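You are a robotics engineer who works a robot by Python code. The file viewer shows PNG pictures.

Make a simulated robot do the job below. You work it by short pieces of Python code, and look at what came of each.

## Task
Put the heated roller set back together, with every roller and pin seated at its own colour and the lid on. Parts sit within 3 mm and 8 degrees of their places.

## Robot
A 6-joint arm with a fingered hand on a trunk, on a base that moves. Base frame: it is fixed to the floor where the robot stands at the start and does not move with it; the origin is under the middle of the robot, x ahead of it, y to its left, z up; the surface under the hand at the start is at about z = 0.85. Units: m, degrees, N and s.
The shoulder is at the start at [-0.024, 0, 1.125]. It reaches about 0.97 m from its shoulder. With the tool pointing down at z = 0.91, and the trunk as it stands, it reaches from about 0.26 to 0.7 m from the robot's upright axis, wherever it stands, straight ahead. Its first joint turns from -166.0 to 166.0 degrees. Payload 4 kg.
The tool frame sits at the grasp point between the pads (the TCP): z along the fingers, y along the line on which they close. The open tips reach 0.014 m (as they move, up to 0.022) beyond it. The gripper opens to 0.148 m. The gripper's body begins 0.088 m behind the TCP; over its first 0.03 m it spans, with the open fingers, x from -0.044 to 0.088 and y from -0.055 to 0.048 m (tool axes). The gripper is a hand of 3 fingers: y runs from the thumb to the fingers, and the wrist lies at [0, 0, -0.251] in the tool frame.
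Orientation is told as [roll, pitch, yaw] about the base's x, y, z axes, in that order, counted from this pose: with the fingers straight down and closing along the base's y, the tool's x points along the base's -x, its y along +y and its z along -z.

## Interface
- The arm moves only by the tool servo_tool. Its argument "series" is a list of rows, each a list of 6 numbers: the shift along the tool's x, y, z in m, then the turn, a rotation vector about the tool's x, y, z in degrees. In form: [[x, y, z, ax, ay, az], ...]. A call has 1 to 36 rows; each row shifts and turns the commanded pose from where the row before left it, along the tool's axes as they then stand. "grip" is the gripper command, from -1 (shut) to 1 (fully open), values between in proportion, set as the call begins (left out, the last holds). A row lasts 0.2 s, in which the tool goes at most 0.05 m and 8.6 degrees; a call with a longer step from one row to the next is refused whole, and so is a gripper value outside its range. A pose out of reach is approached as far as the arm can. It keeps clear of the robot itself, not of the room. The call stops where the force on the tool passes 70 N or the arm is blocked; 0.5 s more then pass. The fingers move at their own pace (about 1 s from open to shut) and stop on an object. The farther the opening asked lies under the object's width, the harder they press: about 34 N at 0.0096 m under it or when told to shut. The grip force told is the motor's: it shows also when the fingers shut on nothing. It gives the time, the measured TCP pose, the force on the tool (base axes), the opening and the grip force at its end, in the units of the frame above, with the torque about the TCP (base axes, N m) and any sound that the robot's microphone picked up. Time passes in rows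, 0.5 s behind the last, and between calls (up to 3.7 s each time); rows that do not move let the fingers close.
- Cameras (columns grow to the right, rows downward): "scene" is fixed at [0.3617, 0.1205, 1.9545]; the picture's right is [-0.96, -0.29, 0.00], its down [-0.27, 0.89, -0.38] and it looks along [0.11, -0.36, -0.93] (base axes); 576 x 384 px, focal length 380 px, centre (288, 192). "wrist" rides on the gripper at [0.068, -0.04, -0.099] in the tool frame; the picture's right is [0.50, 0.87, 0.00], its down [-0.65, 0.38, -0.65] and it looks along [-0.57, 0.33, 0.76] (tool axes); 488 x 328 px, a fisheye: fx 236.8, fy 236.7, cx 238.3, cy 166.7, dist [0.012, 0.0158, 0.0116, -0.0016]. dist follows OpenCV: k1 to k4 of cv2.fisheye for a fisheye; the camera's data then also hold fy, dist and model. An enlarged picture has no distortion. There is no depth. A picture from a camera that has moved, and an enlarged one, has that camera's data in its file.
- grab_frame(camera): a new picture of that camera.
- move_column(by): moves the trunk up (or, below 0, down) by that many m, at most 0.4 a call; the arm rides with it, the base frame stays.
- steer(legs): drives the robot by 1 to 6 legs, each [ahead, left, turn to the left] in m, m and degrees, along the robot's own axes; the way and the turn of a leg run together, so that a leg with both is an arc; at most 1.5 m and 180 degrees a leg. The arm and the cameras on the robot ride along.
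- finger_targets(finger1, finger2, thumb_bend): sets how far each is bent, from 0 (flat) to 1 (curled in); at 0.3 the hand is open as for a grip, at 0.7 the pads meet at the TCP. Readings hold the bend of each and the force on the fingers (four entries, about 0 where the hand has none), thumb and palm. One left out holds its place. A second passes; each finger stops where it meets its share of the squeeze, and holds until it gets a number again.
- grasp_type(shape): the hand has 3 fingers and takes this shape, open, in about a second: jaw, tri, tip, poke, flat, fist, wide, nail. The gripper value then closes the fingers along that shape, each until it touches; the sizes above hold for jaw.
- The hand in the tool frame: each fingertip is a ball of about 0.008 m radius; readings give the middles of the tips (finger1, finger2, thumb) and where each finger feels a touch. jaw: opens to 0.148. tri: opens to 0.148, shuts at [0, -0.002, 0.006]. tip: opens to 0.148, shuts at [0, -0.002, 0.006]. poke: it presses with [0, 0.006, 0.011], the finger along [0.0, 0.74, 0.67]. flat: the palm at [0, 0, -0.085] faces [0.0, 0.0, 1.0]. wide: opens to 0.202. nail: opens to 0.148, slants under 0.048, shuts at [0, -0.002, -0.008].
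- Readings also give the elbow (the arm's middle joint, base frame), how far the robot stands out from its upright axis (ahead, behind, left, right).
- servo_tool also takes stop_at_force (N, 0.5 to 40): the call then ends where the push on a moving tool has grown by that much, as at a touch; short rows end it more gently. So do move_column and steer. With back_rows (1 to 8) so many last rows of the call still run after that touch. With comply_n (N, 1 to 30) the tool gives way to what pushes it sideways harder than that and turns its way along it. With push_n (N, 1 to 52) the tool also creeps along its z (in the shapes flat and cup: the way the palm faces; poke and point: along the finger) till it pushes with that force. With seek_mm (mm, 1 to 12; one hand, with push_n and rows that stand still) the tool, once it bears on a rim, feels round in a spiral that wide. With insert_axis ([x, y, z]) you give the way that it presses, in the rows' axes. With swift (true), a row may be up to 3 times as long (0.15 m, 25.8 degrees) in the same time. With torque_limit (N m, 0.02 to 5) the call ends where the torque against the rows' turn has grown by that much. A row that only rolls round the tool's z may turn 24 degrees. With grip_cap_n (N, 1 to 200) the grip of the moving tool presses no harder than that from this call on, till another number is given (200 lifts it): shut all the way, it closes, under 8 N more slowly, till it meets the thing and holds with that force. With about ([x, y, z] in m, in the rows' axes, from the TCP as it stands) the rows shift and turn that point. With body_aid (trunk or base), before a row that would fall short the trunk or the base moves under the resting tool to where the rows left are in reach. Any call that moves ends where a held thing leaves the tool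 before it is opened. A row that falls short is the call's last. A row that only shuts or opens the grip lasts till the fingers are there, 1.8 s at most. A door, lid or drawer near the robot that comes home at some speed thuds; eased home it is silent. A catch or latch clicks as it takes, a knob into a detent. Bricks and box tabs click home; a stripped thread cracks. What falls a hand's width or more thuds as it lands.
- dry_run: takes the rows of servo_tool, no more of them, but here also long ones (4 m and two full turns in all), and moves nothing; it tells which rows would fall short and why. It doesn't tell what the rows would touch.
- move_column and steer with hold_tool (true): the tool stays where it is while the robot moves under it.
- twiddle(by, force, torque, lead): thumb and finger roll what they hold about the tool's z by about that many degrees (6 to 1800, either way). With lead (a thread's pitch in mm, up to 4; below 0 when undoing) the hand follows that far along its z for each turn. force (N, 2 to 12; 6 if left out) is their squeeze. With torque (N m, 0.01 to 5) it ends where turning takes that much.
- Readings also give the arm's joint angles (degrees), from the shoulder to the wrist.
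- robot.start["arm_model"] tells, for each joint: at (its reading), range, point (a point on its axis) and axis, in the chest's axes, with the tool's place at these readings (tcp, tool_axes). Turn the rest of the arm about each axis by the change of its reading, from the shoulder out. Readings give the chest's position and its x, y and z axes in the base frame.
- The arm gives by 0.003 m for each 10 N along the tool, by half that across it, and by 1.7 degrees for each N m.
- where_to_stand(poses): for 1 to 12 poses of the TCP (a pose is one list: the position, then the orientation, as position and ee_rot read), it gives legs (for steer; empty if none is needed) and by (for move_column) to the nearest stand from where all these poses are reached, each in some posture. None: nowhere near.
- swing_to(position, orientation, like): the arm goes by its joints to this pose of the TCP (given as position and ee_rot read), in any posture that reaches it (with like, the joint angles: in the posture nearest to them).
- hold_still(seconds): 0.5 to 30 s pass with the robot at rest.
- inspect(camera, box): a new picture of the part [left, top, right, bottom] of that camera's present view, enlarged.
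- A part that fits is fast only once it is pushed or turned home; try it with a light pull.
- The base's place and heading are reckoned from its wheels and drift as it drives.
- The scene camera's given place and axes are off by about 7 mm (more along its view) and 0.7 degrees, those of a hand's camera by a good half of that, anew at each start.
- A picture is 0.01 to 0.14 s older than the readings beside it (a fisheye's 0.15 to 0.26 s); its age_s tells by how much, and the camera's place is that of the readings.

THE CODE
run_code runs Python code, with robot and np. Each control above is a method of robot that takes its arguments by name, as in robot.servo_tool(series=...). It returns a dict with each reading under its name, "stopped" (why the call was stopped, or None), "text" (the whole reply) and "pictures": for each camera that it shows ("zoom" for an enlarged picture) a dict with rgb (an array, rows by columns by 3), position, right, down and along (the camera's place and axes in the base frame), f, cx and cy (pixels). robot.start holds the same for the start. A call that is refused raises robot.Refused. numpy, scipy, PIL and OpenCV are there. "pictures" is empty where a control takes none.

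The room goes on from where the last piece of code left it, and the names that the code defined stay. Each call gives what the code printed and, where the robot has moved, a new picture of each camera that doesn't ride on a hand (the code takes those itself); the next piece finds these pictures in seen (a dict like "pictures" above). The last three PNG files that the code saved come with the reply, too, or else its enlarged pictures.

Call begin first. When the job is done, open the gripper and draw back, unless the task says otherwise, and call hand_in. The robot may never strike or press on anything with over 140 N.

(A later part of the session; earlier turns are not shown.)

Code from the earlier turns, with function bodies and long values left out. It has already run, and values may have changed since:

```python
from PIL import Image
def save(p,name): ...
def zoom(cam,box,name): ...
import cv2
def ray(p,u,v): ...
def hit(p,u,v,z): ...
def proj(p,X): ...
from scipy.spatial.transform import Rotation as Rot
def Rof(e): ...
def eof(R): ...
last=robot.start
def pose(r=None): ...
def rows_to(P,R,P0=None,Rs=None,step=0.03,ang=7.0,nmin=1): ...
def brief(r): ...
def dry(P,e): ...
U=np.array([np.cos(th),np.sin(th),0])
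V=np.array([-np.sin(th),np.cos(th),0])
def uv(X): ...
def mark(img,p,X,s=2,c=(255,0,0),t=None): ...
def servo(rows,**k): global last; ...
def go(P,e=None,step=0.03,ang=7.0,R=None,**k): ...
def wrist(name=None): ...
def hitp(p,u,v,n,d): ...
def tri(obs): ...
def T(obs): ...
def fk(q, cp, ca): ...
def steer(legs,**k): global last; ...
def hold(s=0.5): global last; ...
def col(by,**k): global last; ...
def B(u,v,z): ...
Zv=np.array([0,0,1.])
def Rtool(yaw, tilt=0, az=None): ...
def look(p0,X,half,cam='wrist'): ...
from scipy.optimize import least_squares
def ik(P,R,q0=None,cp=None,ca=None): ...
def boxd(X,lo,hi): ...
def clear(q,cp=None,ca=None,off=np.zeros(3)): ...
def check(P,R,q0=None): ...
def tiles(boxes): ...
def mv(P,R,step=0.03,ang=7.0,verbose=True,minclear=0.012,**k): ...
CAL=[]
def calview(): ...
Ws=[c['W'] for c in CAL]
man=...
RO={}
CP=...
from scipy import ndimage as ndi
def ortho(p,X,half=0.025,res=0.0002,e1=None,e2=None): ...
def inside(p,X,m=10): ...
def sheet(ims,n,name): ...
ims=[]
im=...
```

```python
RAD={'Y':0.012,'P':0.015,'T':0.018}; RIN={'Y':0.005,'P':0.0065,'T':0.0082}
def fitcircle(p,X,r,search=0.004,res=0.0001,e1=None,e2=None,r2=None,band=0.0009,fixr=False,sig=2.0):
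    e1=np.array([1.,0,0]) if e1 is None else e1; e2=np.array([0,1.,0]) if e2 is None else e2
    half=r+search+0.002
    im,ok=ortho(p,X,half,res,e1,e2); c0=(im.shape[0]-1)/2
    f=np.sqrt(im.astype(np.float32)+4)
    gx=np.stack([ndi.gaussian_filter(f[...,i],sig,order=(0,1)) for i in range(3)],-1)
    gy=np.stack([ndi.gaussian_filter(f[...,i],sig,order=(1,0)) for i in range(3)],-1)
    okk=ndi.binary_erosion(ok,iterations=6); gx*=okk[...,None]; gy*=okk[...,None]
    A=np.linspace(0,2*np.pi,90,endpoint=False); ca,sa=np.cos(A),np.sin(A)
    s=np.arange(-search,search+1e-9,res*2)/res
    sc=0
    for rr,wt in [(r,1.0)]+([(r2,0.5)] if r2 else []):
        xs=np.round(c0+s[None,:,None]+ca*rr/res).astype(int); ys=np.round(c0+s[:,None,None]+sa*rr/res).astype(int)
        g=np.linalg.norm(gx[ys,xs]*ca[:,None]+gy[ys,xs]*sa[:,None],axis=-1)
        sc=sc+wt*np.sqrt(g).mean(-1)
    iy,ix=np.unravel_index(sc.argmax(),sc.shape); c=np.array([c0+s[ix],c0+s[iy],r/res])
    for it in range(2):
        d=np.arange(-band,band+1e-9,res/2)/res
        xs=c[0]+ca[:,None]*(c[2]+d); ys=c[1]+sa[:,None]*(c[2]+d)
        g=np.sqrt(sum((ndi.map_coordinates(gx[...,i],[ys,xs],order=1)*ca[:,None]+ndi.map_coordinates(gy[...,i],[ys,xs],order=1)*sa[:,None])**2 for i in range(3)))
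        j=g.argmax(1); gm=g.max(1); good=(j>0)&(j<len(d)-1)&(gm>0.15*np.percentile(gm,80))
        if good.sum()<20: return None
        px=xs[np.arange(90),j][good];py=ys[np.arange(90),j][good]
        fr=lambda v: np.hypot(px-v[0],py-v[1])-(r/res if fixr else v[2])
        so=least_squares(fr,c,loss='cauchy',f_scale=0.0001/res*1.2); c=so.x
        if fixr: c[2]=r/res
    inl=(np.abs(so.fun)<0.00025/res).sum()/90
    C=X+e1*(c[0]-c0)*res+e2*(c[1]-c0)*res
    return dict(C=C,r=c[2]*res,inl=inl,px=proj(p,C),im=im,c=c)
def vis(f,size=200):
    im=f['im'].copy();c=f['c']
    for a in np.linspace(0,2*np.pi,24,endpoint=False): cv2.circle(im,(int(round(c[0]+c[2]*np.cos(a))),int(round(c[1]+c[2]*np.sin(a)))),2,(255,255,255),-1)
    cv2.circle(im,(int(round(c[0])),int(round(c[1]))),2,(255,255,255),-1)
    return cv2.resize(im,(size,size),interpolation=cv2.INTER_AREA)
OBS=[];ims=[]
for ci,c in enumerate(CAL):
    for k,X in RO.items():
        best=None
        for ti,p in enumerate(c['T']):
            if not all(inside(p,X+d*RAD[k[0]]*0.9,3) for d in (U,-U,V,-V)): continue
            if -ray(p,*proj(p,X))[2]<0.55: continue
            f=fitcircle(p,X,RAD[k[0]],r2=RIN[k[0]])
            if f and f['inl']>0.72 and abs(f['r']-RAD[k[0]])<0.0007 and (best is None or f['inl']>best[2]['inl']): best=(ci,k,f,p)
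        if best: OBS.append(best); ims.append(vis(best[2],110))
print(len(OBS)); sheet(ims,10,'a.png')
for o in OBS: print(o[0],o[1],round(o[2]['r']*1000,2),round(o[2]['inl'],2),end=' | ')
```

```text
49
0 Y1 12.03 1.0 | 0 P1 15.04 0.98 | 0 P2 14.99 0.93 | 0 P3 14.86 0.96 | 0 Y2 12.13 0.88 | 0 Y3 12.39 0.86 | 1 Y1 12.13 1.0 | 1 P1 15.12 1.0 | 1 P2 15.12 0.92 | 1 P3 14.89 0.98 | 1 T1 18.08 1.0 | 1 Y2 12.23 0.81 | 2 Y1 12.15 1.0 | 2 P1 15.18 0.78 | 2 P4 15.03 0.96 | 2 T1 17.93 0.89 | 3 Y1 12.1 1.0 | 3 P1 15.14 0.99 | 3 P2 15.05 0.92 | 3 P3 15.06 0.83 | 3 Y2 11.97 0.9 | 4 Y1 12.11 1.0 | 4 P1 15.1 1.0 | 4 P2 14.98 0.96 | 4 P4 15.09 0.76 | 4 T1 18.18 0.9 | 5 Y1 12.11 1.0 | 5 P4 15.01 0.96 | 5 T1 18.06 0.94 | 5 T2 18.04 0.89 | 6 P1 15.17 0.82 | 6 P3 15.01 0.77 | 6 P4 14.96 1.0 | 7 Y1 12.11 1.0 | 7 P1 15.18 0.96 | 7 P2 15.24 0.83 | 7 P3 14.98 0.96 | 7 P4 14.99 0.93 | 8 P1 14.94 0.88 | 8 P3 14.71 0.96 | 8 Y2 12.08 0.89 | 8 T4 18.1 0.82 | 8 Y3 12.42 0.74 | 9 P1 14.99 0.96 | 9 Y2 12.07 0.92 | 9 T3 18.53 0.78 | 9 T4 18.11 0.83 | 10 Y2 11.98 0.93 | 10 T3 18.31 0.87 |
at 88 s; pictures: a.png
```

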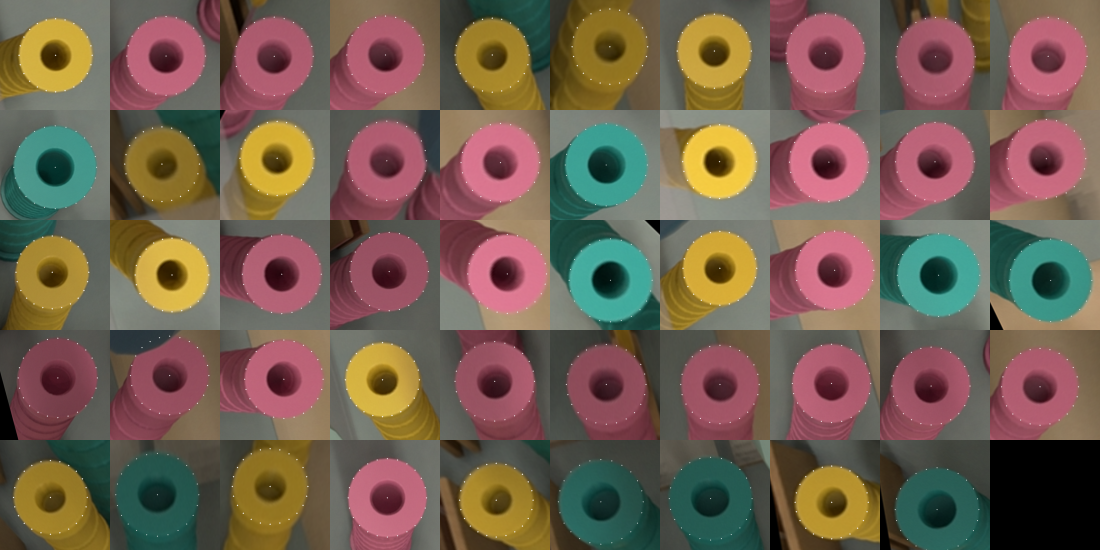

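```python
def camR(p): return np.stack([p['right'],p['down'],p['along']],1)
def orth(M):
    u,s,vt=np.linalg.svd(M); return u@vt
for c in CAL:
    P,R=pose(c['r']); W=c['W']
    print((R.T@(W['position']-P)*1000).round(2), (R.T@camR(W)).T.ravel().round(4), c['r']['robot x, y, heading'])
HE=np.zeros(6)
def fix(p,he=None,dv=None):
    he=HE if he is None else he
    if p.get('fixed') and dv is None and he is HE: return p
    p0=p.get('raw',p)
    C=orth(camR(p0)); pos=p0['position']+C@he[:3]; C=C@Rot.from_rotvec(he[3:]).as_matrix()
    if dv is not None:
        pos=pos+dv[:3]; C=Rot.from_rotvec(dv[3:]).as_matrix()@C
    q=dict(p0); q.update(position=pos,right=C[:,0],down=C[:,1],along=C[:,2],fixed=True,raw=p0); return q
keys=[k for k in RO if sum(o[1]==k for o in OBS)>=1]
def ba(sp,sr):
    def res(x,full=False):
        he=x[:6];z=x[6];XY=x[7:7+2*len(keys)].reshape(-1,2);dv=x[7+2*len(keys):].reshape(-1,6)
        out=[]
        for ci,k,f,p in OBS:
            q=fix(p,he,dv[ci]); X=np.r_[XY[keys.index(k)],z]
            out.append((proj(q,X)-f['px'])/p['f']*np.linalg.norm(X-q['position'])/0.00012)
        out=np.array(out)
        if full: return out*0.12
        return np.r_[out.ravel(),(dv[:,:3]/sp).ravel(),(dv[:,3:]/np.radians(sr)).ravel(),he[:3]/0.004,he[3:]/np.radians(0.4)]
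    x0=np.r_[np.zeros(6),0.922,np.array([RO[k][:2] for k in keys]).ravel(),np.zeros(6*len(CAL))]
    s=least_squares(res,x0,loss='soft_l1',f_scale=2,x_scale=0.001)
    cov=np.linalg.inv(s.jac.T@s.jac); sd=np.sqrt(np.diag(cov))
    print('sp',sp,'he',s.x[:3]*1000,np.degrees(s.x[3:6]),'z',s.x[6],'sd',sd[:3]*1000,np.degrees(sd[3:6]),sd[6]*1000,'rms mm',res(s.x,True).std())
    return s
s0=ba(1e-6,1e-4); s1=ba(0.0004,0.1)
dv=s1.x[7+2*len(keys):].reshape(-1,6); print(np.c_[dv[:,:3]*1000,np.degrees(dv[:,3:])].round(2))
```

```text
[ 67.94 -38.58 -99.61] [ 0.5004  0.8659 -0.0007 -0.6547  0.3779 -0.6547 -0.5665  0.328   0.7559] [0.012, -0.0026, -14.4]
[ 68.45 -39.67 -99.64] [ 0.5022  0.8648  0.0002 -0.6522  0.3788 -0.6568 -0.5679  0.3297  0.7542] [0.012, -0.0025, -14.4]
[ 68.16 -38.85 -97.49] [ 0.498   0.8671  0.0014 -0.6538  0.3766 -0.6563 -0.5696  0.326   0.7545] [0.012, -0.0025, -14.4]
[ 69.08 -42.21 -98.31] [ 0.5016  0.8651 -0.0008 -0.6541  0.3786 -0.6549 -0.5663  0.3291  0.7557] [0.012, -0.0026, -14.4]
[ 68.61 -40.54 -98.5 ] [ 0.4998  0.8662 -0.0005 -0.656   0.3782 -0.6531 -0.5655  0.3268  0.7573] [0.012, -0.0026, -14.4]
[ 67.77 -38.18 -98.58] [ 0.4993  0.8665  0.0009 -0.6565  0.379  -0.6523 -0.5656  0.3252  0.7579] [0.012, -0.0025, -14.4]
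[ 68.91 -39.22 -99.66] [ 0.4982  0.8671 -0.0008 -0.6569  0.3768 -0.653  -0.5659  0.326   0.7573] [0.012, -0.0026, -14.4]
[ 69.14 -38.94 -98.69] [ 0.4977  0.8672  0.0023 -0.6559  0.3782 -0.6532 -0.5674  0.3236  0.7572] [0.012, -0.0026, -14.4]
[ 68.54 -39.35 -97.6 ] [ 0.4986  0.8668 -0.0004 -0.656   0.3771 -0.6538 -0.5666  0.3262  0.7567] [0.012, -0.0026, -14.4]
[ 69.89 -38.79 -98.99] [ 0.4987  0.8667 -0.0001 -0.6564  0.3777 -0.6531 -0.566   0.3259  0.7573] [0.012, -0.0025, -14.4]
[ 69.18 -41.45 -97.9 ] [ 0.4994  0.8664  0.0007 -0.6555  0.3783 -0.6536 -0.5665  0.326   0.7569] [0.012, -0.0025, -14.4]
sp 1e-06 he [ 0.9339  0.8937 -0.3279] [-0.0773 -0.0379  0.2589] z 0.9260595722247904 sd [0.1566 0.2002 0.1085] [0.0298 0.0297 0.0185] 0.2368780251027301 rms mm 0.472586639835597
sp 0.0004 he [ 0.4331  1.4934 -0.5261] [-0.0153  0.0768  0.3877] z 0.9263303224596631 sd [0.2777 0.8138 0.6426] [0.0495 0.077  0.0739] 1.341071954064177 rms mm 0.036608225820247295
[[-0.04  0.16 -0.25  0.04  0.03 -0.07]
 [-0.12  0.09 -0.29  0.04 -0.02  0.  ]
 [ 0.09  0.12  0.22  0.    0.01  0.02]
 [ 0.48 -0.08  0.08 -0.03 -0.07  0.04]
 [-0.05 -0.14 -0.18 -0.02 -0.01 -0.05]
 [-0.17  0.12  0.06  0.03  0.01  0.  ]
 [-0.1  -0.06 -0.37  0.02  0.05  0.  ]
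 [-0.06 -0.03  0.03 -0.02 -0.03 -0.02]
 [ 0.25 -0.01  1.28 -0.04 -0.03 -0.03]
 [-0.04  0.16 -0.2   0.06  0.02  0.05]
 [-0.16 -0.33  0.16 -0.09  0.07  0.04]]
at 88 s; pictures: none, as the robot has not moved
```

```python
for c in CAL[:4]: print([ (t['position']-c['W']['position']).round(4).tolist() for t in c['T']])
g=robot.grab_frame(camera='wrist'); print(g.keys(), g['text'])
for i in range(4):
    hold(0.5); W=wrist(); print(last['time_s'],last['position'],last['ee_rot'],last['joint angles'],last['chest position'],W['position'],W['along'])
for i in range(4):
    servo([[0,0,-0.003*(-1)**i,0,0,0]]); r1=last; W1=wrist(); hold(1.0); W=wrist(); print(r1['position'],r1['ee_rot'],last['position'],last['ee_rot'],last['chest position'],W1['position'],W['position'],W['along'])
```

```text
[[0.0, 0.0, 0.0], [0.0, 0.0, 0.0], [0.0, 0.0, 0.0], [0.0, 0.0, 0.0]]
[[0.0, 0.0, 0.0], [0.0, 0.0, 0.0], [0.0, 0.0, 0.0], [0.0, 0.0, 0.0]]
[[0.0, 0.0, 0.0], [0.0, 0.0, 0.0], [0.0, 0.0, 0.0], [0.0, 0.0, 0.0]]
[[0.0, 0.0, 0.0], [0.0, 0.0, 0.0], [0.0, 0.0, 0.0], [0.0, 0.0, 0.0]]
dict_keys(['stopped', 'text', 'taken', 'pictures']) taken
88.6 [0.4402, -0.4956, 1.0402] [0.0, 0.0, 140.3] [34.5, 48.2, 0.0, 58.0, 2.4, 70.4, 79.7] [-0.0208, 0.0057, 1.1696] [ 0.52   -0.5078  1.1382] [-0.6441  0.1109 -0.7569]
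89.1 [0.4402, -0.4956, 1.0402] [0.0, 0.0, 140.3] [34.5, 48.2, 0.0, 58.0, 2.4, 70.4, 79.7] [-0.0208, 0.0057, 1.1696] [ 0.52   -0.5078  1.1382] [-0.6441  0.1108 -0.7569]
89.6 [0.4402, -0.4956, 1.0402] [0.0, 0.0, 140.3] [34.5, 48.2, 0.0, 58.0, 2.4, 70.4, 79.7] [-0.0208, 0.0057, 1.1696] [ 0.52   -0.5078  1.1382] [-0.6441  0.1108 -0.7569]
90.1 [0.4402, -0.4956, 1.0402] [0.0, 0.0, 140.3] [34.5, 48.2, 0.0, 58.0, 2.4, 70.4, 79.7] [-0.0208, 0.0057, 1.1696] [ 0.52   -0.5078  1.1382] [-0.6441  0.1109 -0.7569]
[0.4405, -0.4943, 1.0432] [0.0, 0.0, 140.3] [0.4405, -0.4944, 1.0429] [0.0, 0.0, 140.3] [-0.0208, 0.0057, 1.1696] [ 0.5185 -0.5068  1.1403] [ 0.5184 -0.5071  1.14  ] [-0.6443  0.1108 -0.7568]
[0.4395, -0.4944, 1.0384] [0.0, 0.0, 140.3] [0.4395, -0.4943, 1.0388] [0.0, 0.0, 140.3] [-0.0208, 0.0057, 1.1696] [ 0.5169 -0.5084  1.1369] [ 0.5169 -0.5084  1.1373] [-0.6442  0.1101 -0.7569]
[0.4391, -0.4936, 1.0431] [0.0, 0.0, 140.3] [0.4392, -0.4936, 1.0428] [0.0, 0.0, 140.3] [-0.0208, 0.0057, 1.1696] [ 0.518  -0.5077  1.1414] [ 0.5181 -0.5078  1.1411] [-0.6448  0.1093 -0.7565]
[0.4399, -0.4959, 1.0398] [0.0, 0.0, 140.3] [0.4399, -0.4958, 1.0401] [0.0, 0.0, 140.3] [-0.0208, 0.0057, 1.1696] [ 0.518  -0.5097  1.1402] [ 0.5179 -0.5095  1.1405] [-0.646   0.1099 -0.7554]
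at 96 s; pictures: scene
```

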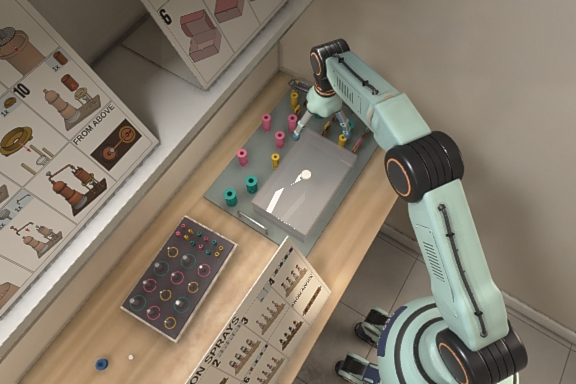

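```python
HE=s1.x[:6].copy()
ZR=s1.x[6]
for i,k in enumerate(keys): RO[k]=np.r_[s1.x[7+2*i:9+2*i],ZR]
mv(B(0.55,-0.30,1.05),Rtool(-110))
mv(B(0.60,-0.10,1.04),Rtool(-10))
mv(B(0.66,0.06,1.03),Rtool(25,10)); hold(); print(brief(last))
W=fix(wrist('a.png')); 
BV=[dict(W=W,T=[fix(t) for t in tiles([[150,20,290,160],[230,20,370,160],[150,110,290,250],[230,110,370,250]])])]
sheet([t['rgb'] for t in BV[0]['T']],2,'b.png')
```

```text
{'stopped': None, 'position': [0.6539, -0.1086, 1.0341], 'ee_rot': [-6.3, -7.7, 25.4], 'wrist_force': [-0.5, -0.2, -0.3], 'finger_gap': 0.1479, 'grip_force': 0.0, 'joint angles': [-5.8, 40.0, 0.0, 74.2, -1.6, 51.8, -123.1]}
at 105 s; pictures: scene, a.png, b.png
```

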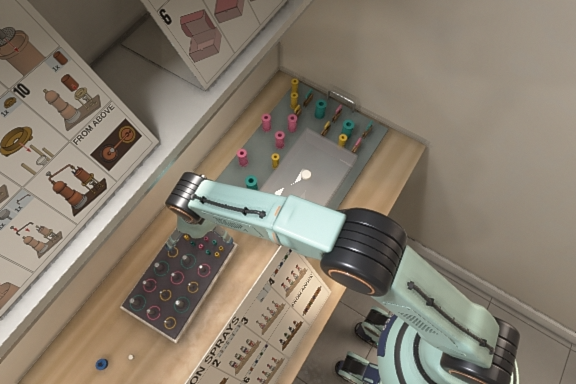

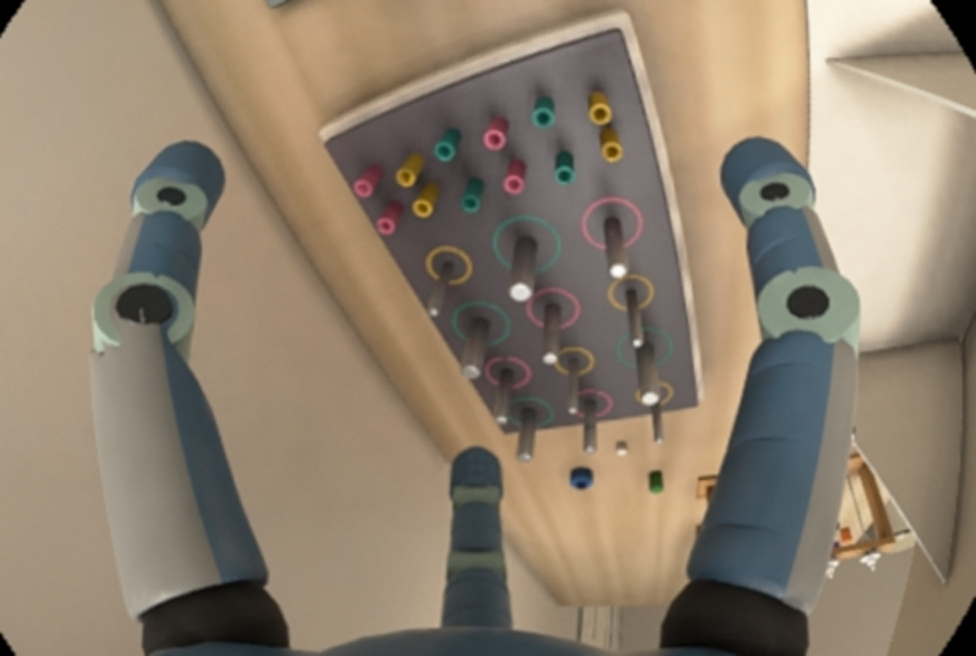

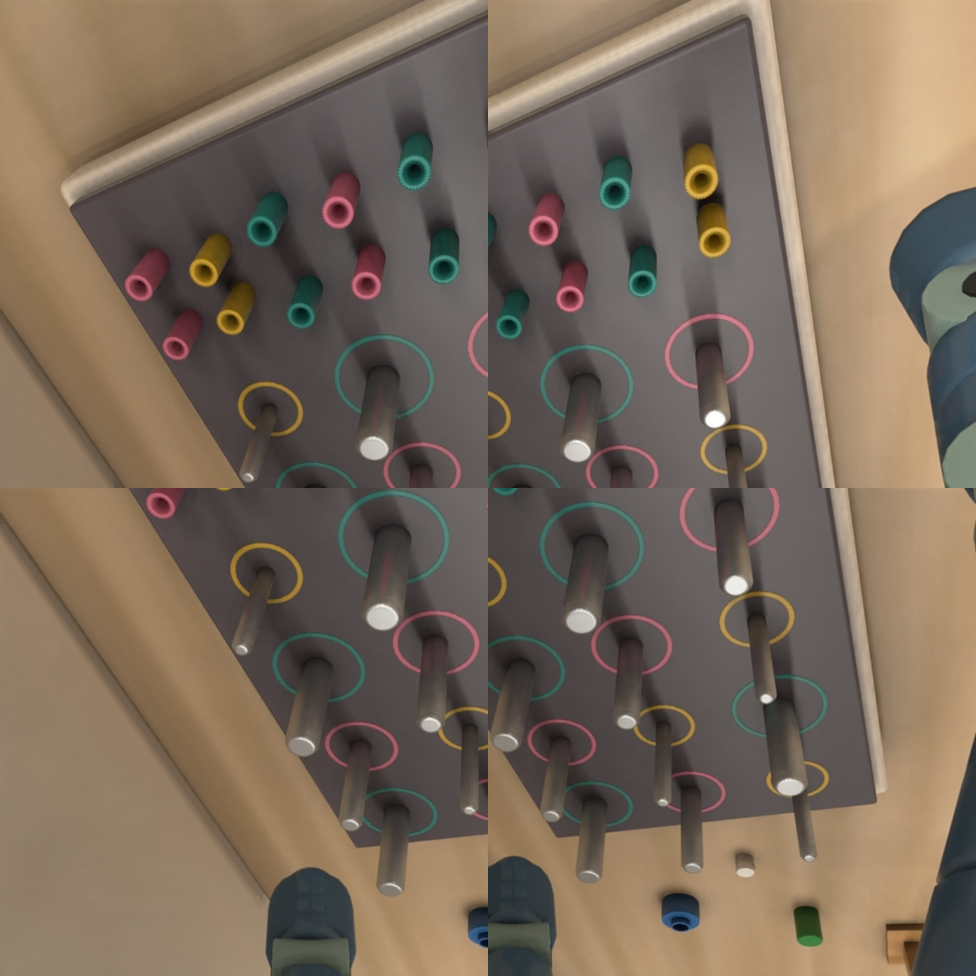

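```python
def baseview(Xs,half=65):
    hold(0.5); W=fix(wrist()); Ts=[]
    for X in Xs:
        if inside(W,X,5): Ts.append(fix(look(W['raw'],X,half)))
    BV.append(dict(W=W,T=Ts)); return W
Xs=[B(0.65,0.08,0.88),B(0.74,0.08,0.88),B(0.66,0.18,0.89),B(0.74,0.18,0.89),B(0.67,0.29,0.89),B(0.74,0.29,0.89)]
out=[]
for c in [(0.65,0.20,1.03,20,10,10),(0.61,0.20,1.03,-45,0,0),(0.68,0.24,1.03,-120,15,10),(0.68,0.12,1.02,-130,10,0)]:
    try:
        mv(B(*c[:3]),Rtool(*c[3:])); W=baseview(Xs); print(c,brief(last)); out.append(W['rgb'])
    except RuntimeError as ex: print(c,ex)
sheet(out,2,'a.png')
```

```text
(0.65, 0.2, 1.03, 20, 10, 10) {'stopped': None, 'position': [0.6801, 0.0306, 1.0285], 'ee_rot': [-1.7, -9.8, 20.1], 'wrist_force': [-0.8, -0.3, 0.3], 'finger_gap': 0.1479, 'grip_force': 0.1, 'joint angles': [-17.2, 43.6, 0.0, 68.5, 0.3, 54.1, -107.7]}
(0.61, 0.2, 1.03, -45, 0, 0) {'stopped': None, 'position': [0.6421, 0.0383, 1.0293], 'ee_rot': [0.3, -0.2, -45.2], 'wrist_force': [-0.1, 0.7, -0.3], 'finger_gap': 0.1479, 'grip_force': 0.0, 'joint angles': [-18.7, 44.0, 0.0, 67.0, -1.4, 64.8, -40.3]}
(0.68, 0.24, 1.03, -120, 15, 10) {'stopped': None, 'position': [0.7193, 0.0611, 1.0279], 'ee_rot': [11.5, 9.2, -118.7], 'wrist_force': [-0.5, 1.1, 0.2], 'finger_gap': 0.1479, 'grip_force': 0.1, 'joint angles': [-19.8, 47.5, 0.0, 61.8, -0.2, 52.2, 34.6]}
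(0.68, 0.12, 1.02, -130, 10, 0) {'stopped': None, 'position': [0.6875, -0.0543, 1.0206], 'ee_rot': [7.5, 6.4, -129.9], 'wrist_force': [0.4, 0.5, -0.4], 'finger_gap': 0.1479, 'grip_force': 0.1, 'joint angles': [-10.1, 45.4, 0.0, 66.2, 0.2, 54.6, 35.4]}
at 115 s; pictures: scene, a.png
```

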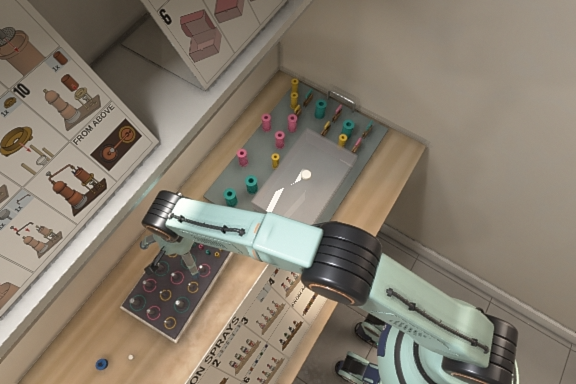

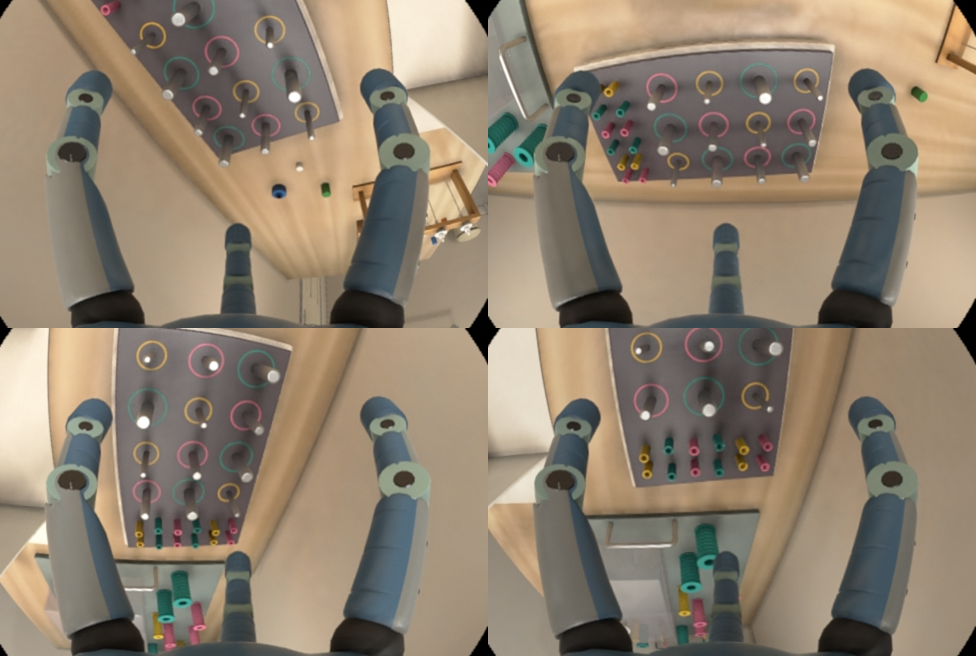

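```python
Ws=[b['W'] for b in BV]
print('ring pink near',T([(Ws[0],(306,112)),(Ws[2],(174,88)),(Ws[3],(147,163)),(Ws[4],(164,72))]))
print('post pink near',T([(Ws[0],(309,135)),(Ws[2],(163,105)),(Ws[3],(145,188)),(Ws[4],(157,87))]))
print('ring y far',T([(Ws[1],(307,113)),(Ws[2],(318,80)),(Ws[3],(152,27))]))
print('post y far',T([(Ws[1],(311,137)),(Ws[2],(332,98)),(Ws[3],(147,30))]))
print('sock y',T([(Ws[0],(300,56)),(Ws[4],(160,147)),(Ws[3],(139,214))]))
ims=[]
for i in (1,3,4):
    ims.append(ortho(Ws[i],B(0.69,0.2,0.872),(0.12,0.19),0.0005,U,-V)[0])
sheet(ims,3,'a.png')
print([len(b['T']) for b in BV])
sheet([BV[4]['T'][0]['rgb'],BV[4]['T'][1]['rgb'],BV[2]['T'][2]['rgb'],BV[2]['T'][4]['rgb']],2,'b.png')
```

```text
ring pink near (array([0.6275, 0.1299, 0.8866]), [array([-0.9, -0.3]), array([-0.6,  0.9]), array([ 0.1, -0.4]), array([-1.9, -0.7])])
post pink near (array([0.6268, 0.1297, 0.932 ]), [array([-0.3, -0.7]), array([-0.5,  1.8]), array([-0.3, -0.6]), array([-1.6, -0.7])])
ring y far (array([0.62  , 0.2884, 0.8872]), [array([ 0.6, -0.6]), array([-0.4,  1.3]), array([-0.4, -0.8])])
post y far (array([0.6204, 0.2886, 0.9309]), [array([1. , 0.2]), array([-1. ,  0.3]), array([ 0.7, -0.5])])
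sock y (array([0.6183, 0.0558, 0.9069]), [array([-0.8, -0.7]), array([-2.1, -1.9]), array([1.1, 1.2])])
[4, 4, 6, 6, 4]
at 115 s; pictures: a.png, b.png
```

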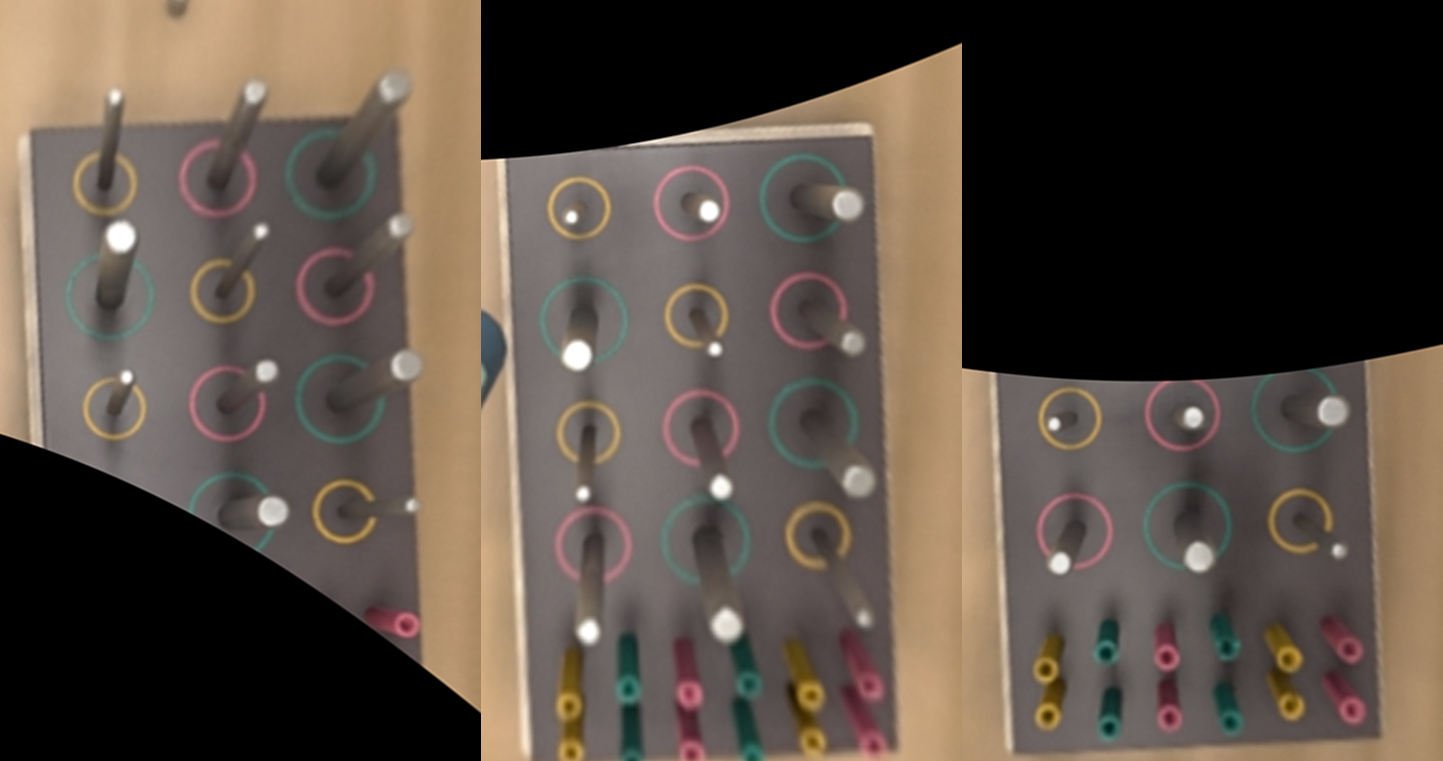

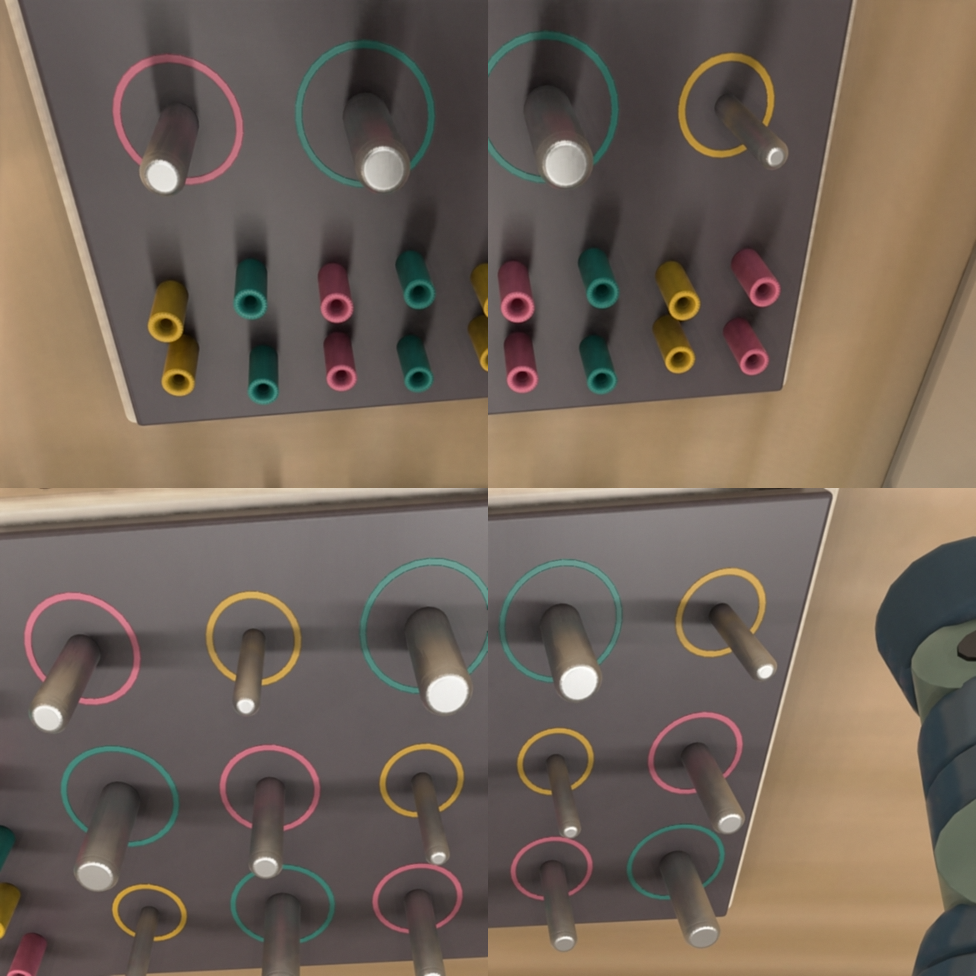

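```python
def chroma(rgb,k):
    f=rgb.astype(np.float32); r,g,b=f[...,0],f[...,1],f[...,2]; s=(r+g+b)/3+10
    return {'Y':((r+g)/2-b)/s,'P':(r-g)/s,'T':((g+b)/2-r)/s}[k]
def lin(rgb,k):
    f=rgb.astype(np.float32); r,g,b=f[...,0],f[...,1],f[...,2]
    return {'Y':(r+g)/2-b,'P':r-g,'T':(g+b)/2-r}[k]
def ringpts(p,X,r,k,band=0.003,n=72,e1=U,e2=V):
    A=np.linspace(0,2*np.pi,n,endpoint=False); d=np.arange(-band,band+1e-9,0.0001)
    D=np.cos(A)[:,None]*e1+np.sin(A)[:,None]*e2
    G=X+D[:,None,:]*(r+d)[None,:,None]; q=proj(p,G).astype(np.float32)
    H,Wd=p['rgb'].shape[:2]; ok=((q[...,0]>2)&(q[...,0]<Wd-3)&(q[...,1]>2)&(q[...,1]<H-3)).all(1)
    s=lin(cv2.remap(p['rgb'],q[...,0],q[...,1],cv2.INTER_LINEAR),k); s=ndi.gaussian_filter1d(s,2,axis=1)
    out=[]
    for i in range(n):
        if not ok[i]: continue
        j=s[i].argmax(); 
        if j<8 or j>len(d)-9: continue
        lo=max(s[i,:j].min(),s[i,j:].min()); amp=s[i,j]-lo
        if amp<16 or abs(s[i,:j].min()-s[i,j:].min())>0.4*amp: continue
        th=lo+0.5*amp; a=j;b=j
        while s[i,a]>th: a-=1
        while s[i,b]>th: b+=1
        da=d[a]+(th-s[i,a])/(s[i,a+1]-s[i,a])*0.0001; db=d[b]-(th-s[i,b])/(s[i,b-1]-s[i,b])*0.0001
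        if db-da>0.0035: continue
        out.append(X+D[i]*(r+(da+db)/2))
    return np.array(out)
def circfit(P,X,r):
    so=least_squares(lambda v:np.hypot(P[:,0]-v[0],P[:,1]-v[1])-v[2],[X[0],X[1],r],loss='cauchy',f_scale=0.0001,x_scale=0.001)
    return np.r_[so.x[:2],X[2]],so.x[2],(np.abs(so.fun)<0.00025).sum()
COL=[['P','T','Y'],['Y','P','T'],['T','Y','P'],['Y','P','T']]  # rows along v, columns along u
ang=np.radians(2.4); BU=U*np.cos(ang)+V*np.sin(ang); BVv=-U*np.sin(ang)+V*np.cos(ang)
PO={(i,j):B(0.6272,0.1298,0.887)+BVv*0.053*i+BU*0.053*j for i in range(4) for j in range(3)}
RR={'Y':0.0142,'P':0.0172,'T':0.0202}
ROBS=[]
for vi,b in enumerate(BV):
    for (i,j),X in PO.items():
        k=COL[i][j]; best=None
        for p in b['T']:
            if not inside(p,X,5): continue
            P=ringpts(p,X,RR[k],k,band=0.004)
            if len(P)<30: continue
            C,r,n=circfit(P,X,RR[k]); P=ringpts(p,C,r,k)
            if len(P)<30: continue
            C,r,n=circfit(P,X,RR[k])
            if n>40 and (best is None or n>best[4]): best=(vi,(i,j),C,r,n,p)
        if best: ROBS.append(best); print(vi,(i,j),k,((best[2]-X)*1000).round(2)[:2],round(best[3]*1000,2),best[4])
```

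```text
0 (0, 0) P [-0.32  1.15] 16.6 64
0 (0, 1) T [-0.06  1.17] 19.59 63
0 (0, 2) Y [0.18 1.22] 13.59 65
0 (1, 0) Y [-0.4  1.3] 13.59 66
0 (1, 1) P [-0.11  1.3 ] 16.59 64
0 (1, 2) T [0.08 1.32] 19.57 63
0 (2, 0) T [-0.5  1.4] 19.58 57
0 (2, 1) Y [-0.3   1.47] 13.57 57
0 (2, 2) P [-0.08  1.4 ] 16.56 65
0 (3, 1) P [-0.44  1.53] 16.56 43
0 (3, 2) T [-0.26  1.39] 19.52 51
1 (0, 2) Y [ 0.4  -0.02] 13.55 65
1 (1, 0) Y [ 0.26 -0.1 ] 13.56 64
1 (1, 1) P [ 0.3  -0.06] 16.55 63
1 (1, 2) T [ 0.32 -0.01] 19.52 62
1 (2, 0) T [ 0.22 -0.09] 19.54 50
1 (2, 1) Y [ 0.24 -0.04] 13.56 66
1 (2, 2) P [ 0.26 -0.01] 16.54 64
1 (3, 0) Y [ 0.16 -0.01] 13.56 65
1 (3, 1) P [0.19 0.02] 16.55 64
1 (3, 2) T [0.19 0.04] 19.52 63
2 (0, 0) P [-0.29  0.93] 16.51 64
2 (0, 1) T [-0.33  1.13] 19.49 63
2 (0, 2) Y [-0.4   1.32] 13.52 66
2 (1, 0) Y [-0.41  0.84] 13.54 65
2 (1, 1) P [-0.46  1.02] 16.52 64
2 (1, 2) T [-0.52  1.22] 19.5 56
2 (2, 0) T [-0.49  0.9 ] 19.55 62
2 (2, 1) Y [-0.5   1.07] 13.55 66
2 (2, 2) P [-0.58  1.17] 16.53 64
2 (3, 0) Y [-0.6   1.02] 13.58 65
2 (3, 1) P [-0.5   1.18] 16.58 64
2 (3, 2) T [-0.41  1.35] 19.56 62
3 (0, 0) P [-0.45 -1.69] 16.56 64
3 (0, 1) T [-0.38 -1.62] 19.55 63
3 (0, 2) Y [-0.12 -1.7 ] 13.59 65
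3 (1, 0) Y [-0.49 -1.72] 13.59 65
3 (1, 1) P [-0.34 -1.67] 16.6 64
3 (1, 2) T [-0.28 -1.45] 19.56 62
3 (2, 0) T [-0.55 -1.59] 19.57 49
3 (2, 1) Y [-0.41 -1.52] 13.59 65
3 (2, 2) P [-0.36 -1.39] 16.58 64
3 (3, 0) Y [-0.64 -1.47] 13.58 64
3 (3, 1) P [-0.51 -1.39] 16.58 72
3 (3, 2) T [-0.4  -1.29] 19.58 62
4 (0, 0) P [ 0.97 -1.67] 16.58 63
4 (0, 1) T [ 1.09 -1.5 ] 19.57 62
4 (0, 2) Y [ 1.33 -1.45] 13.61 65
4 (1, 0) Y [ 0.83 -1.52] 13.57 72
4 (1, 1) P [ 0.95 -1.38] 16.58 72
4 (1, 2) T [ 1.15 -1.22] 19.59 61
at 115 s; pictures: none, as the robot has not moved
```

```python
RR={'Y':0.0135,'P':0.0165,'T':0.0195}
a_=np.radians(40.85)
Cn=np.stack([[0.5,0.8660254,0],np.cross([-np.sin(a_)*0.8660254,np.sin(a_)*0.5,np.cos(a_)],[0.5,0.8660254,0]),[-np.sin(a_)*0.8660254,np.sin(a_)*0.5,np.cos(a_)]],1)
cn=np.array([0.0684,-0.0395,-0.0987])
def toolof(p):
    ct=cn+Cn@HE[:3]; Ct=Cn@Rot.from_rotvec(HE[3:]).as_matrix()
    R=camR(p)@Ct.T; return p['position']-R@ct,R
def mpost(i,j): return np.array([0.053*j,0.053*i,0.0])
BP=(B(0.6272,0.1298,0.8885),np.stack([BU,BVv,Zv],1))
def locate(pics,bp,bands=(0.005,0.003),tiltsd=0.12,verbose=True,skip=()):
    O,M=bp
    for band in bands:
        obs=[]
        for p in pics:
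            for i in range(4):
                for j in range(3):
                    if (i,j) in skip: continue
                    X=O+M@mpost(i,j);k=COL[i][j]
                    if not inside(p,X,-40): continue
                    P=ringpts(p,X,RR[k],k,band=band,e1=M[:,0],e2=M[:,1])
                    if len(P)<8: continue
                    for Q in P: obs.append(np.r_[p['position'],Q-p['position'],mpost(i,j)[:2],RR[k],i*3+j])
        obs=np.array(obs)
        if len(obs)<40: raise RuntimeError('too few ring points')
        def pm(x): return O+x[:3],Rot.from_rotvec(x[3:]).as_matrix()@M
        def res(x,raw=False):
            O2,M2=pm(x); c=(obs[:,:3]-O2)@M2; d=obs[:,3:6]@M2
            Q=c+d*(-c[:,2]/d[:,2])[:,None]
            e=np.linalg.norm(Q[:,:2]-obs[:,6:8],axis=1)-obs[:,8]
            if raw: return e
            return np.r_[e/0.00015,M2[:2,2]/np.radians(tiltsd)*1.0]
        so=least_squares(res,np.zeros(6),loss='soft_l1',x_scale=0.001)
        so=least_squares(res,so.x,loss='cauchy',x_scale=0.001)
        e=res(so.x,True); O,M=pm(so.x)
    good=np.abs(e)<0.0003
    if verbose: print('locate',uv(O),'yaw',np.degrees(np.arctan2(M[1,0],M[0,0])).round(2),'tilt',np.degrees(M[:2,2]).round(2),'n',good.sum(),'/',len(e),'rings',len(set(obs[good,9])),'rms',(e[good].std()*1000).round(3))
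    return O,M
for b in BV:
    b['bp']=locate(b['T'],BP); locate([b['W']],BP)
O,M=BV[4]['bp']; ims=[]
for p in BV[4]['T'][:2]:
    ims.append(ortho(p,O+M@np.array([0.053,-0.065,0.020]),(0.085,0.025),0.000125,M[:,0],-M[:,1])[0])
O,M=BV[0]['bp']
for p in BV[0]['T'][:2]:
    ims.append(ortho(p,O+M@np.array([0.053,-0.065,0.020]),(0.085,0.025),0.000125,M[:,0],-M[:,1])[0])
sheet([np.maximum(ims[0],ims[1]),np.maximum(ims[2],ims[3])],1,'a.png')
```

```text
locate [0.6265 0.1301 0.8882] yaw -12.09 tilt [0.08 0.14] n 1490 / 1510 rings 12 rms 0.05
Traceback (most recent call last):
  File "code29", line 39, in <module>
    b['bp']=locate(b['T'],BP); locate([b['W']],BP)
                               ~~~~~~^^^^^^^^^^^^^
  File "code29", line 24, in locate
    if len(obs)<40: raise RuntimeError('too few ring points')
                    ^^^^^^^^^^^^^^^^^^^^^^^^^^^^^^^^^^^^^^^^^
RuntimeError: too few ring points
at 115 s; pictures: none, as the robot has not moved
```

```python
for b in BV: b['bp']=locate(b['T'],BP)
O,M=BV[4]['bp']; ims=[]
for p in BV[4]['T'][:2]:
    ims.append(ortho(p,O+M@np.array([0.053,-0.065,0.020]),(0.085,0.025),0.000125,M[:,0],-M[:,1])[0])
O,M=BV[0]['bp']
for p in BV[0]['T'][:2]:
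    ims.append(ortho(p,O+M@np.array([0.053,-0.065,0.020]),(0.085,0.025),0.000125,M[:,0],-M[:,1])[0])
sheet([np.maximum(ims[0],ims[1]),np.maximum(ims[2],ims[3])],1,'a.png')
```

```text
locate [0.6265 0.1301 0.8882] yaw -12.09 tilt [0.08 0.14] n 1490 / 1510 rings 12 rms 0.05
locate [0.6275 0.1297 0.8872] yaw -12.14 tilt [0.03 0.01] n 1376 / 1380 rings 11 rms 0.036
locate [0.6268 0.1305 0.8867] yaw -12.0 tilt [-0.02 -0.19] n 1964 / 1977 rings 12 rms 0.057
locate [0.6273 0.1283 0.8875] yaw -12.1 tilt [-0.03 -0.02] n 1841 / 1855 rings 12 rms 0.063
locate [0.6286 0.1286 0.8876] yaw -12.02 tilt [-0.05  0.15] n 745 / 747 rings 6 rms 0.039
at 115 s; pictures: a.png
```

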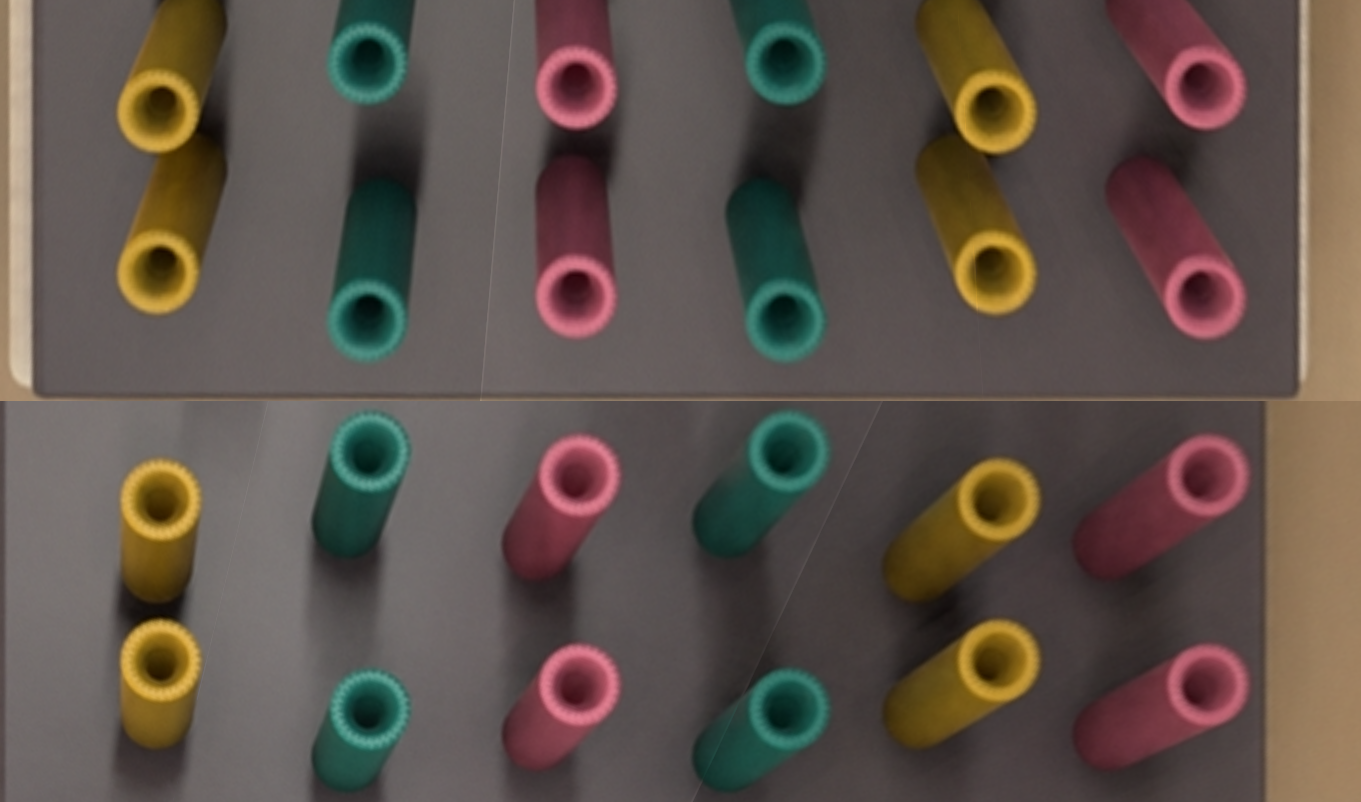

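```python
def inbase(p,bp):
    O,M=bp; q=dict(p); q['position']=(p['position']-O)@M
    for k in ('right','down','along'): q[k]=p[k]@M
    q.pop('raw',None); return q
EX=np.array([1.,0,0]);EY=np.array([0,1.,0])
SC=['Y','T','P','T','Y','P']; SP={'Y':0.020,'P':0.026,'T':0.032}
def trifit(X,r,search=0.002,minin=0.55,dr=0.0006):
    obs=[];rs=[]
    for b in BV:
        best=None
        for p in b['T']:
            q=inbase(p,b['bp'])
            if not inside(q,X,25): continue
            f=fitcircle(q,X,r,search=search,res=0.00005,band=0.0005,sig=3)
            if f and f['inl']>minin and abs(f['r']-r)<dr and (best is None or f['inl']>best[1]['inl']): best=(q,f)
        if best: obs.append((best[0],best[1]['px'])); rs.append(round(best[1]['r']*1000,2))
    if len(obs)<2: return None
    Xn,e=tri(obs); return (Xn*1000).round(2),np.abs(e).max(),rs
for n,k in enumerate(SC):
    for s in (-1,1):
        print(n,k,trifit(np.array([-0.0122+0.0261*n,-0.063+s*SP[k]/2,0.021]),0.005))
O,M=BV[2]['bp']
ims=[]
for ij in [(0,0),(0,1),(1,0)]:
    for vi in (4,):
        ps=[p for p in BV[vi]['T']+BV[3]['T'] ]
    p=[inbase(p,BV[2]['bp']) for p in BV[2]['T']][0 if ij[0]==0 else 2]
    X=mpost(*ij)+[0,0,0.045]
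    d=X-p['position']; d[2]=0; d/=np.linalg.norm(d); e1=np.cross(d,Zv)
    im=ortho(p,mpost(*ij)+[0,0,0.03],(0.012,0.04),0.0001,e1,-Zv)[0].copy()
    for t in range(-10,11,2): cv2.line(im,(120+t*10,397),(120+t*10,403),(255,0,0),1)
    for t in range(0,70,5): cv2.line(im,(117,700-t*10),(123,700-t*10),(255,0,0),1)
    ims.append(im)
sheet(ims,3,'a.png')
```

```text
0 Y (array([-12.04, -72.87,  21.62]), np.float64(0.1), [np.float64(5.03), np.float64(5.08), np.float64(5.09)])
0 Y (array([-11.99, -53.  ,  21.6 ]), np.float64(0.2), [np.float64(4.94), np.float64(5.07), np.float64(5.13), np.float64(5.11)])
1 T (array([ 13.91, -79.  ,  21.52]), np.float64(0.5), [np.float64(4.71), np.float64(5.01), np.float64(4.94), np.float64(4.85)])
1 T (array([ 13.95, -47.12,  21.57]), np.float64(0.2), [np.float64(4.69), np.float64(4.99), np.float64(5.04), np.float64(4.9)])
2 P (array([ 39.91, -75.94,  21.66]), np.float64(0.3), [np.float64(4.99), np.float64(5.07), np.float64(5.01), np.float64(5.03)])
2 P (array([ 39.92, -50.02,  21.7 ]), np.float64(0.3), [np.float64(4.96), np.float64(5.06), np.float64(5.09), np.float64(5.04)])
3 T (array([ 65.96, -78.96,  21.76]), np.float64(0.5), [np.float64(4.95), np.float64(5.07), np.float64(4.91), np.float64(4.85)])
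3 T (array([ 65.89, -47.08,  21.81]), np.float64(0.5), [np.float64(4.82), np.float64(5.07), np.float64(5.05), np.float64(4.86)])
4 Y (array([ 91.91, -72.95,  21.81]), np.float64(0.1), [np.float64(5.06), np.float64(5.14), np.float64(5.05), np.float64(5.06)])
4 Y (array([ 91.86, -52.96,  21.81]), np.float64(0.3), [np.float64(5.06), np.float64(5.16), np.float64(5.12), np.float64(5.09)])
5 P (array([117.87, -75.92,  21.86]), np.float64(0.3), [np.float64(5.01), np.float64(5.14), np.float64(5.08), np.float64(5.06)])
5 P (array([117.9 , -49.95,  21.85]), np.float64(0.3), [np.float64(5.03), np.float64(5.13), np.float64(5.07), np.float64(5.06)])
at 115 s; pictures: a.png
```

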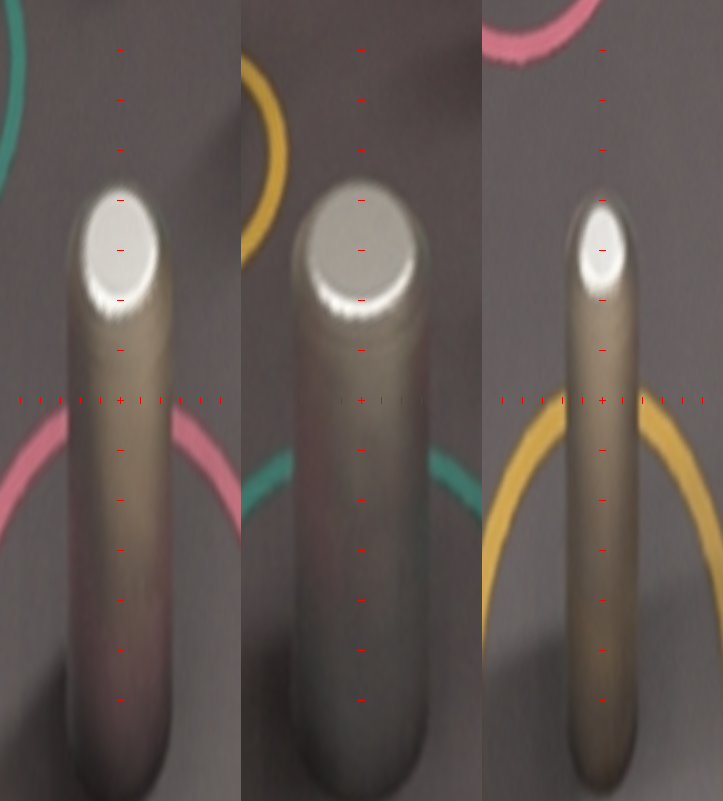

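```python
def msock(n): return np.array([-0.012+0.026*n,-0.063,0.0217])
def mosaic(pics,X,half,res,e1,e2):
    out=None
    for p in pics:
        im,ok=ortho(p,X,half,res,e1,e2)
        if out is None: out=im.copy()
        out[ok]=im[ok]
    return out
def gridded(im,X0,Y0,res,step=0.01,flip=True):
    im=im.copy();H,Wd=im.shape[:2]
    for x in np.arange(np.ceil((X0-(Wd-1)/2*res)/step),np.floor((X0+(Wd-1)/2*res)/step)+1)*step:
        c=int(round((x-X0)/res+(Wd-1)/2)); cv2.line(im,(c,0),(c,8),(255,0,0),1); cv2.putText(im,str(int(round(x*1000))),(c-10,20),0,0.3,(255,0,0),1)
    for y in np.arange(np.ceil((Y0-(H-1)/2*res)/step),np.floor((Y0+(H-1)/2*res)/step)+1)*step:
        c=int(round(-(y-Y0)/res+(H-1)/2)); cv2.line(im,(0,c),(8,c),(255,0,0),1); cv2.putText(im,str(int(round(y*1000))),(10,c+3),0,0.3,(255,0,0),1)
    return im
ims=[]
for vi in (0,2,3):
    b=BV[vi]; ps=[inbase(p,b['bp']) for p in [b['W']]+b['T']]; print(ps[0]['position'])
    ims.append(gridded(mosaic(ps,np.array([0.053,0.045,0]),(0.1,0.16),0.0004,EX,-EY),0.053,0.045,0.0004,0.02))
sheet(ims,3,'a.png')
```

```text
[-0.0178 -0.1437  0.2393]
[-0.092   0.0747  0.2412]
[0.0168 0.1773 0.2411]
at 115 s; pictures: a.png
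```

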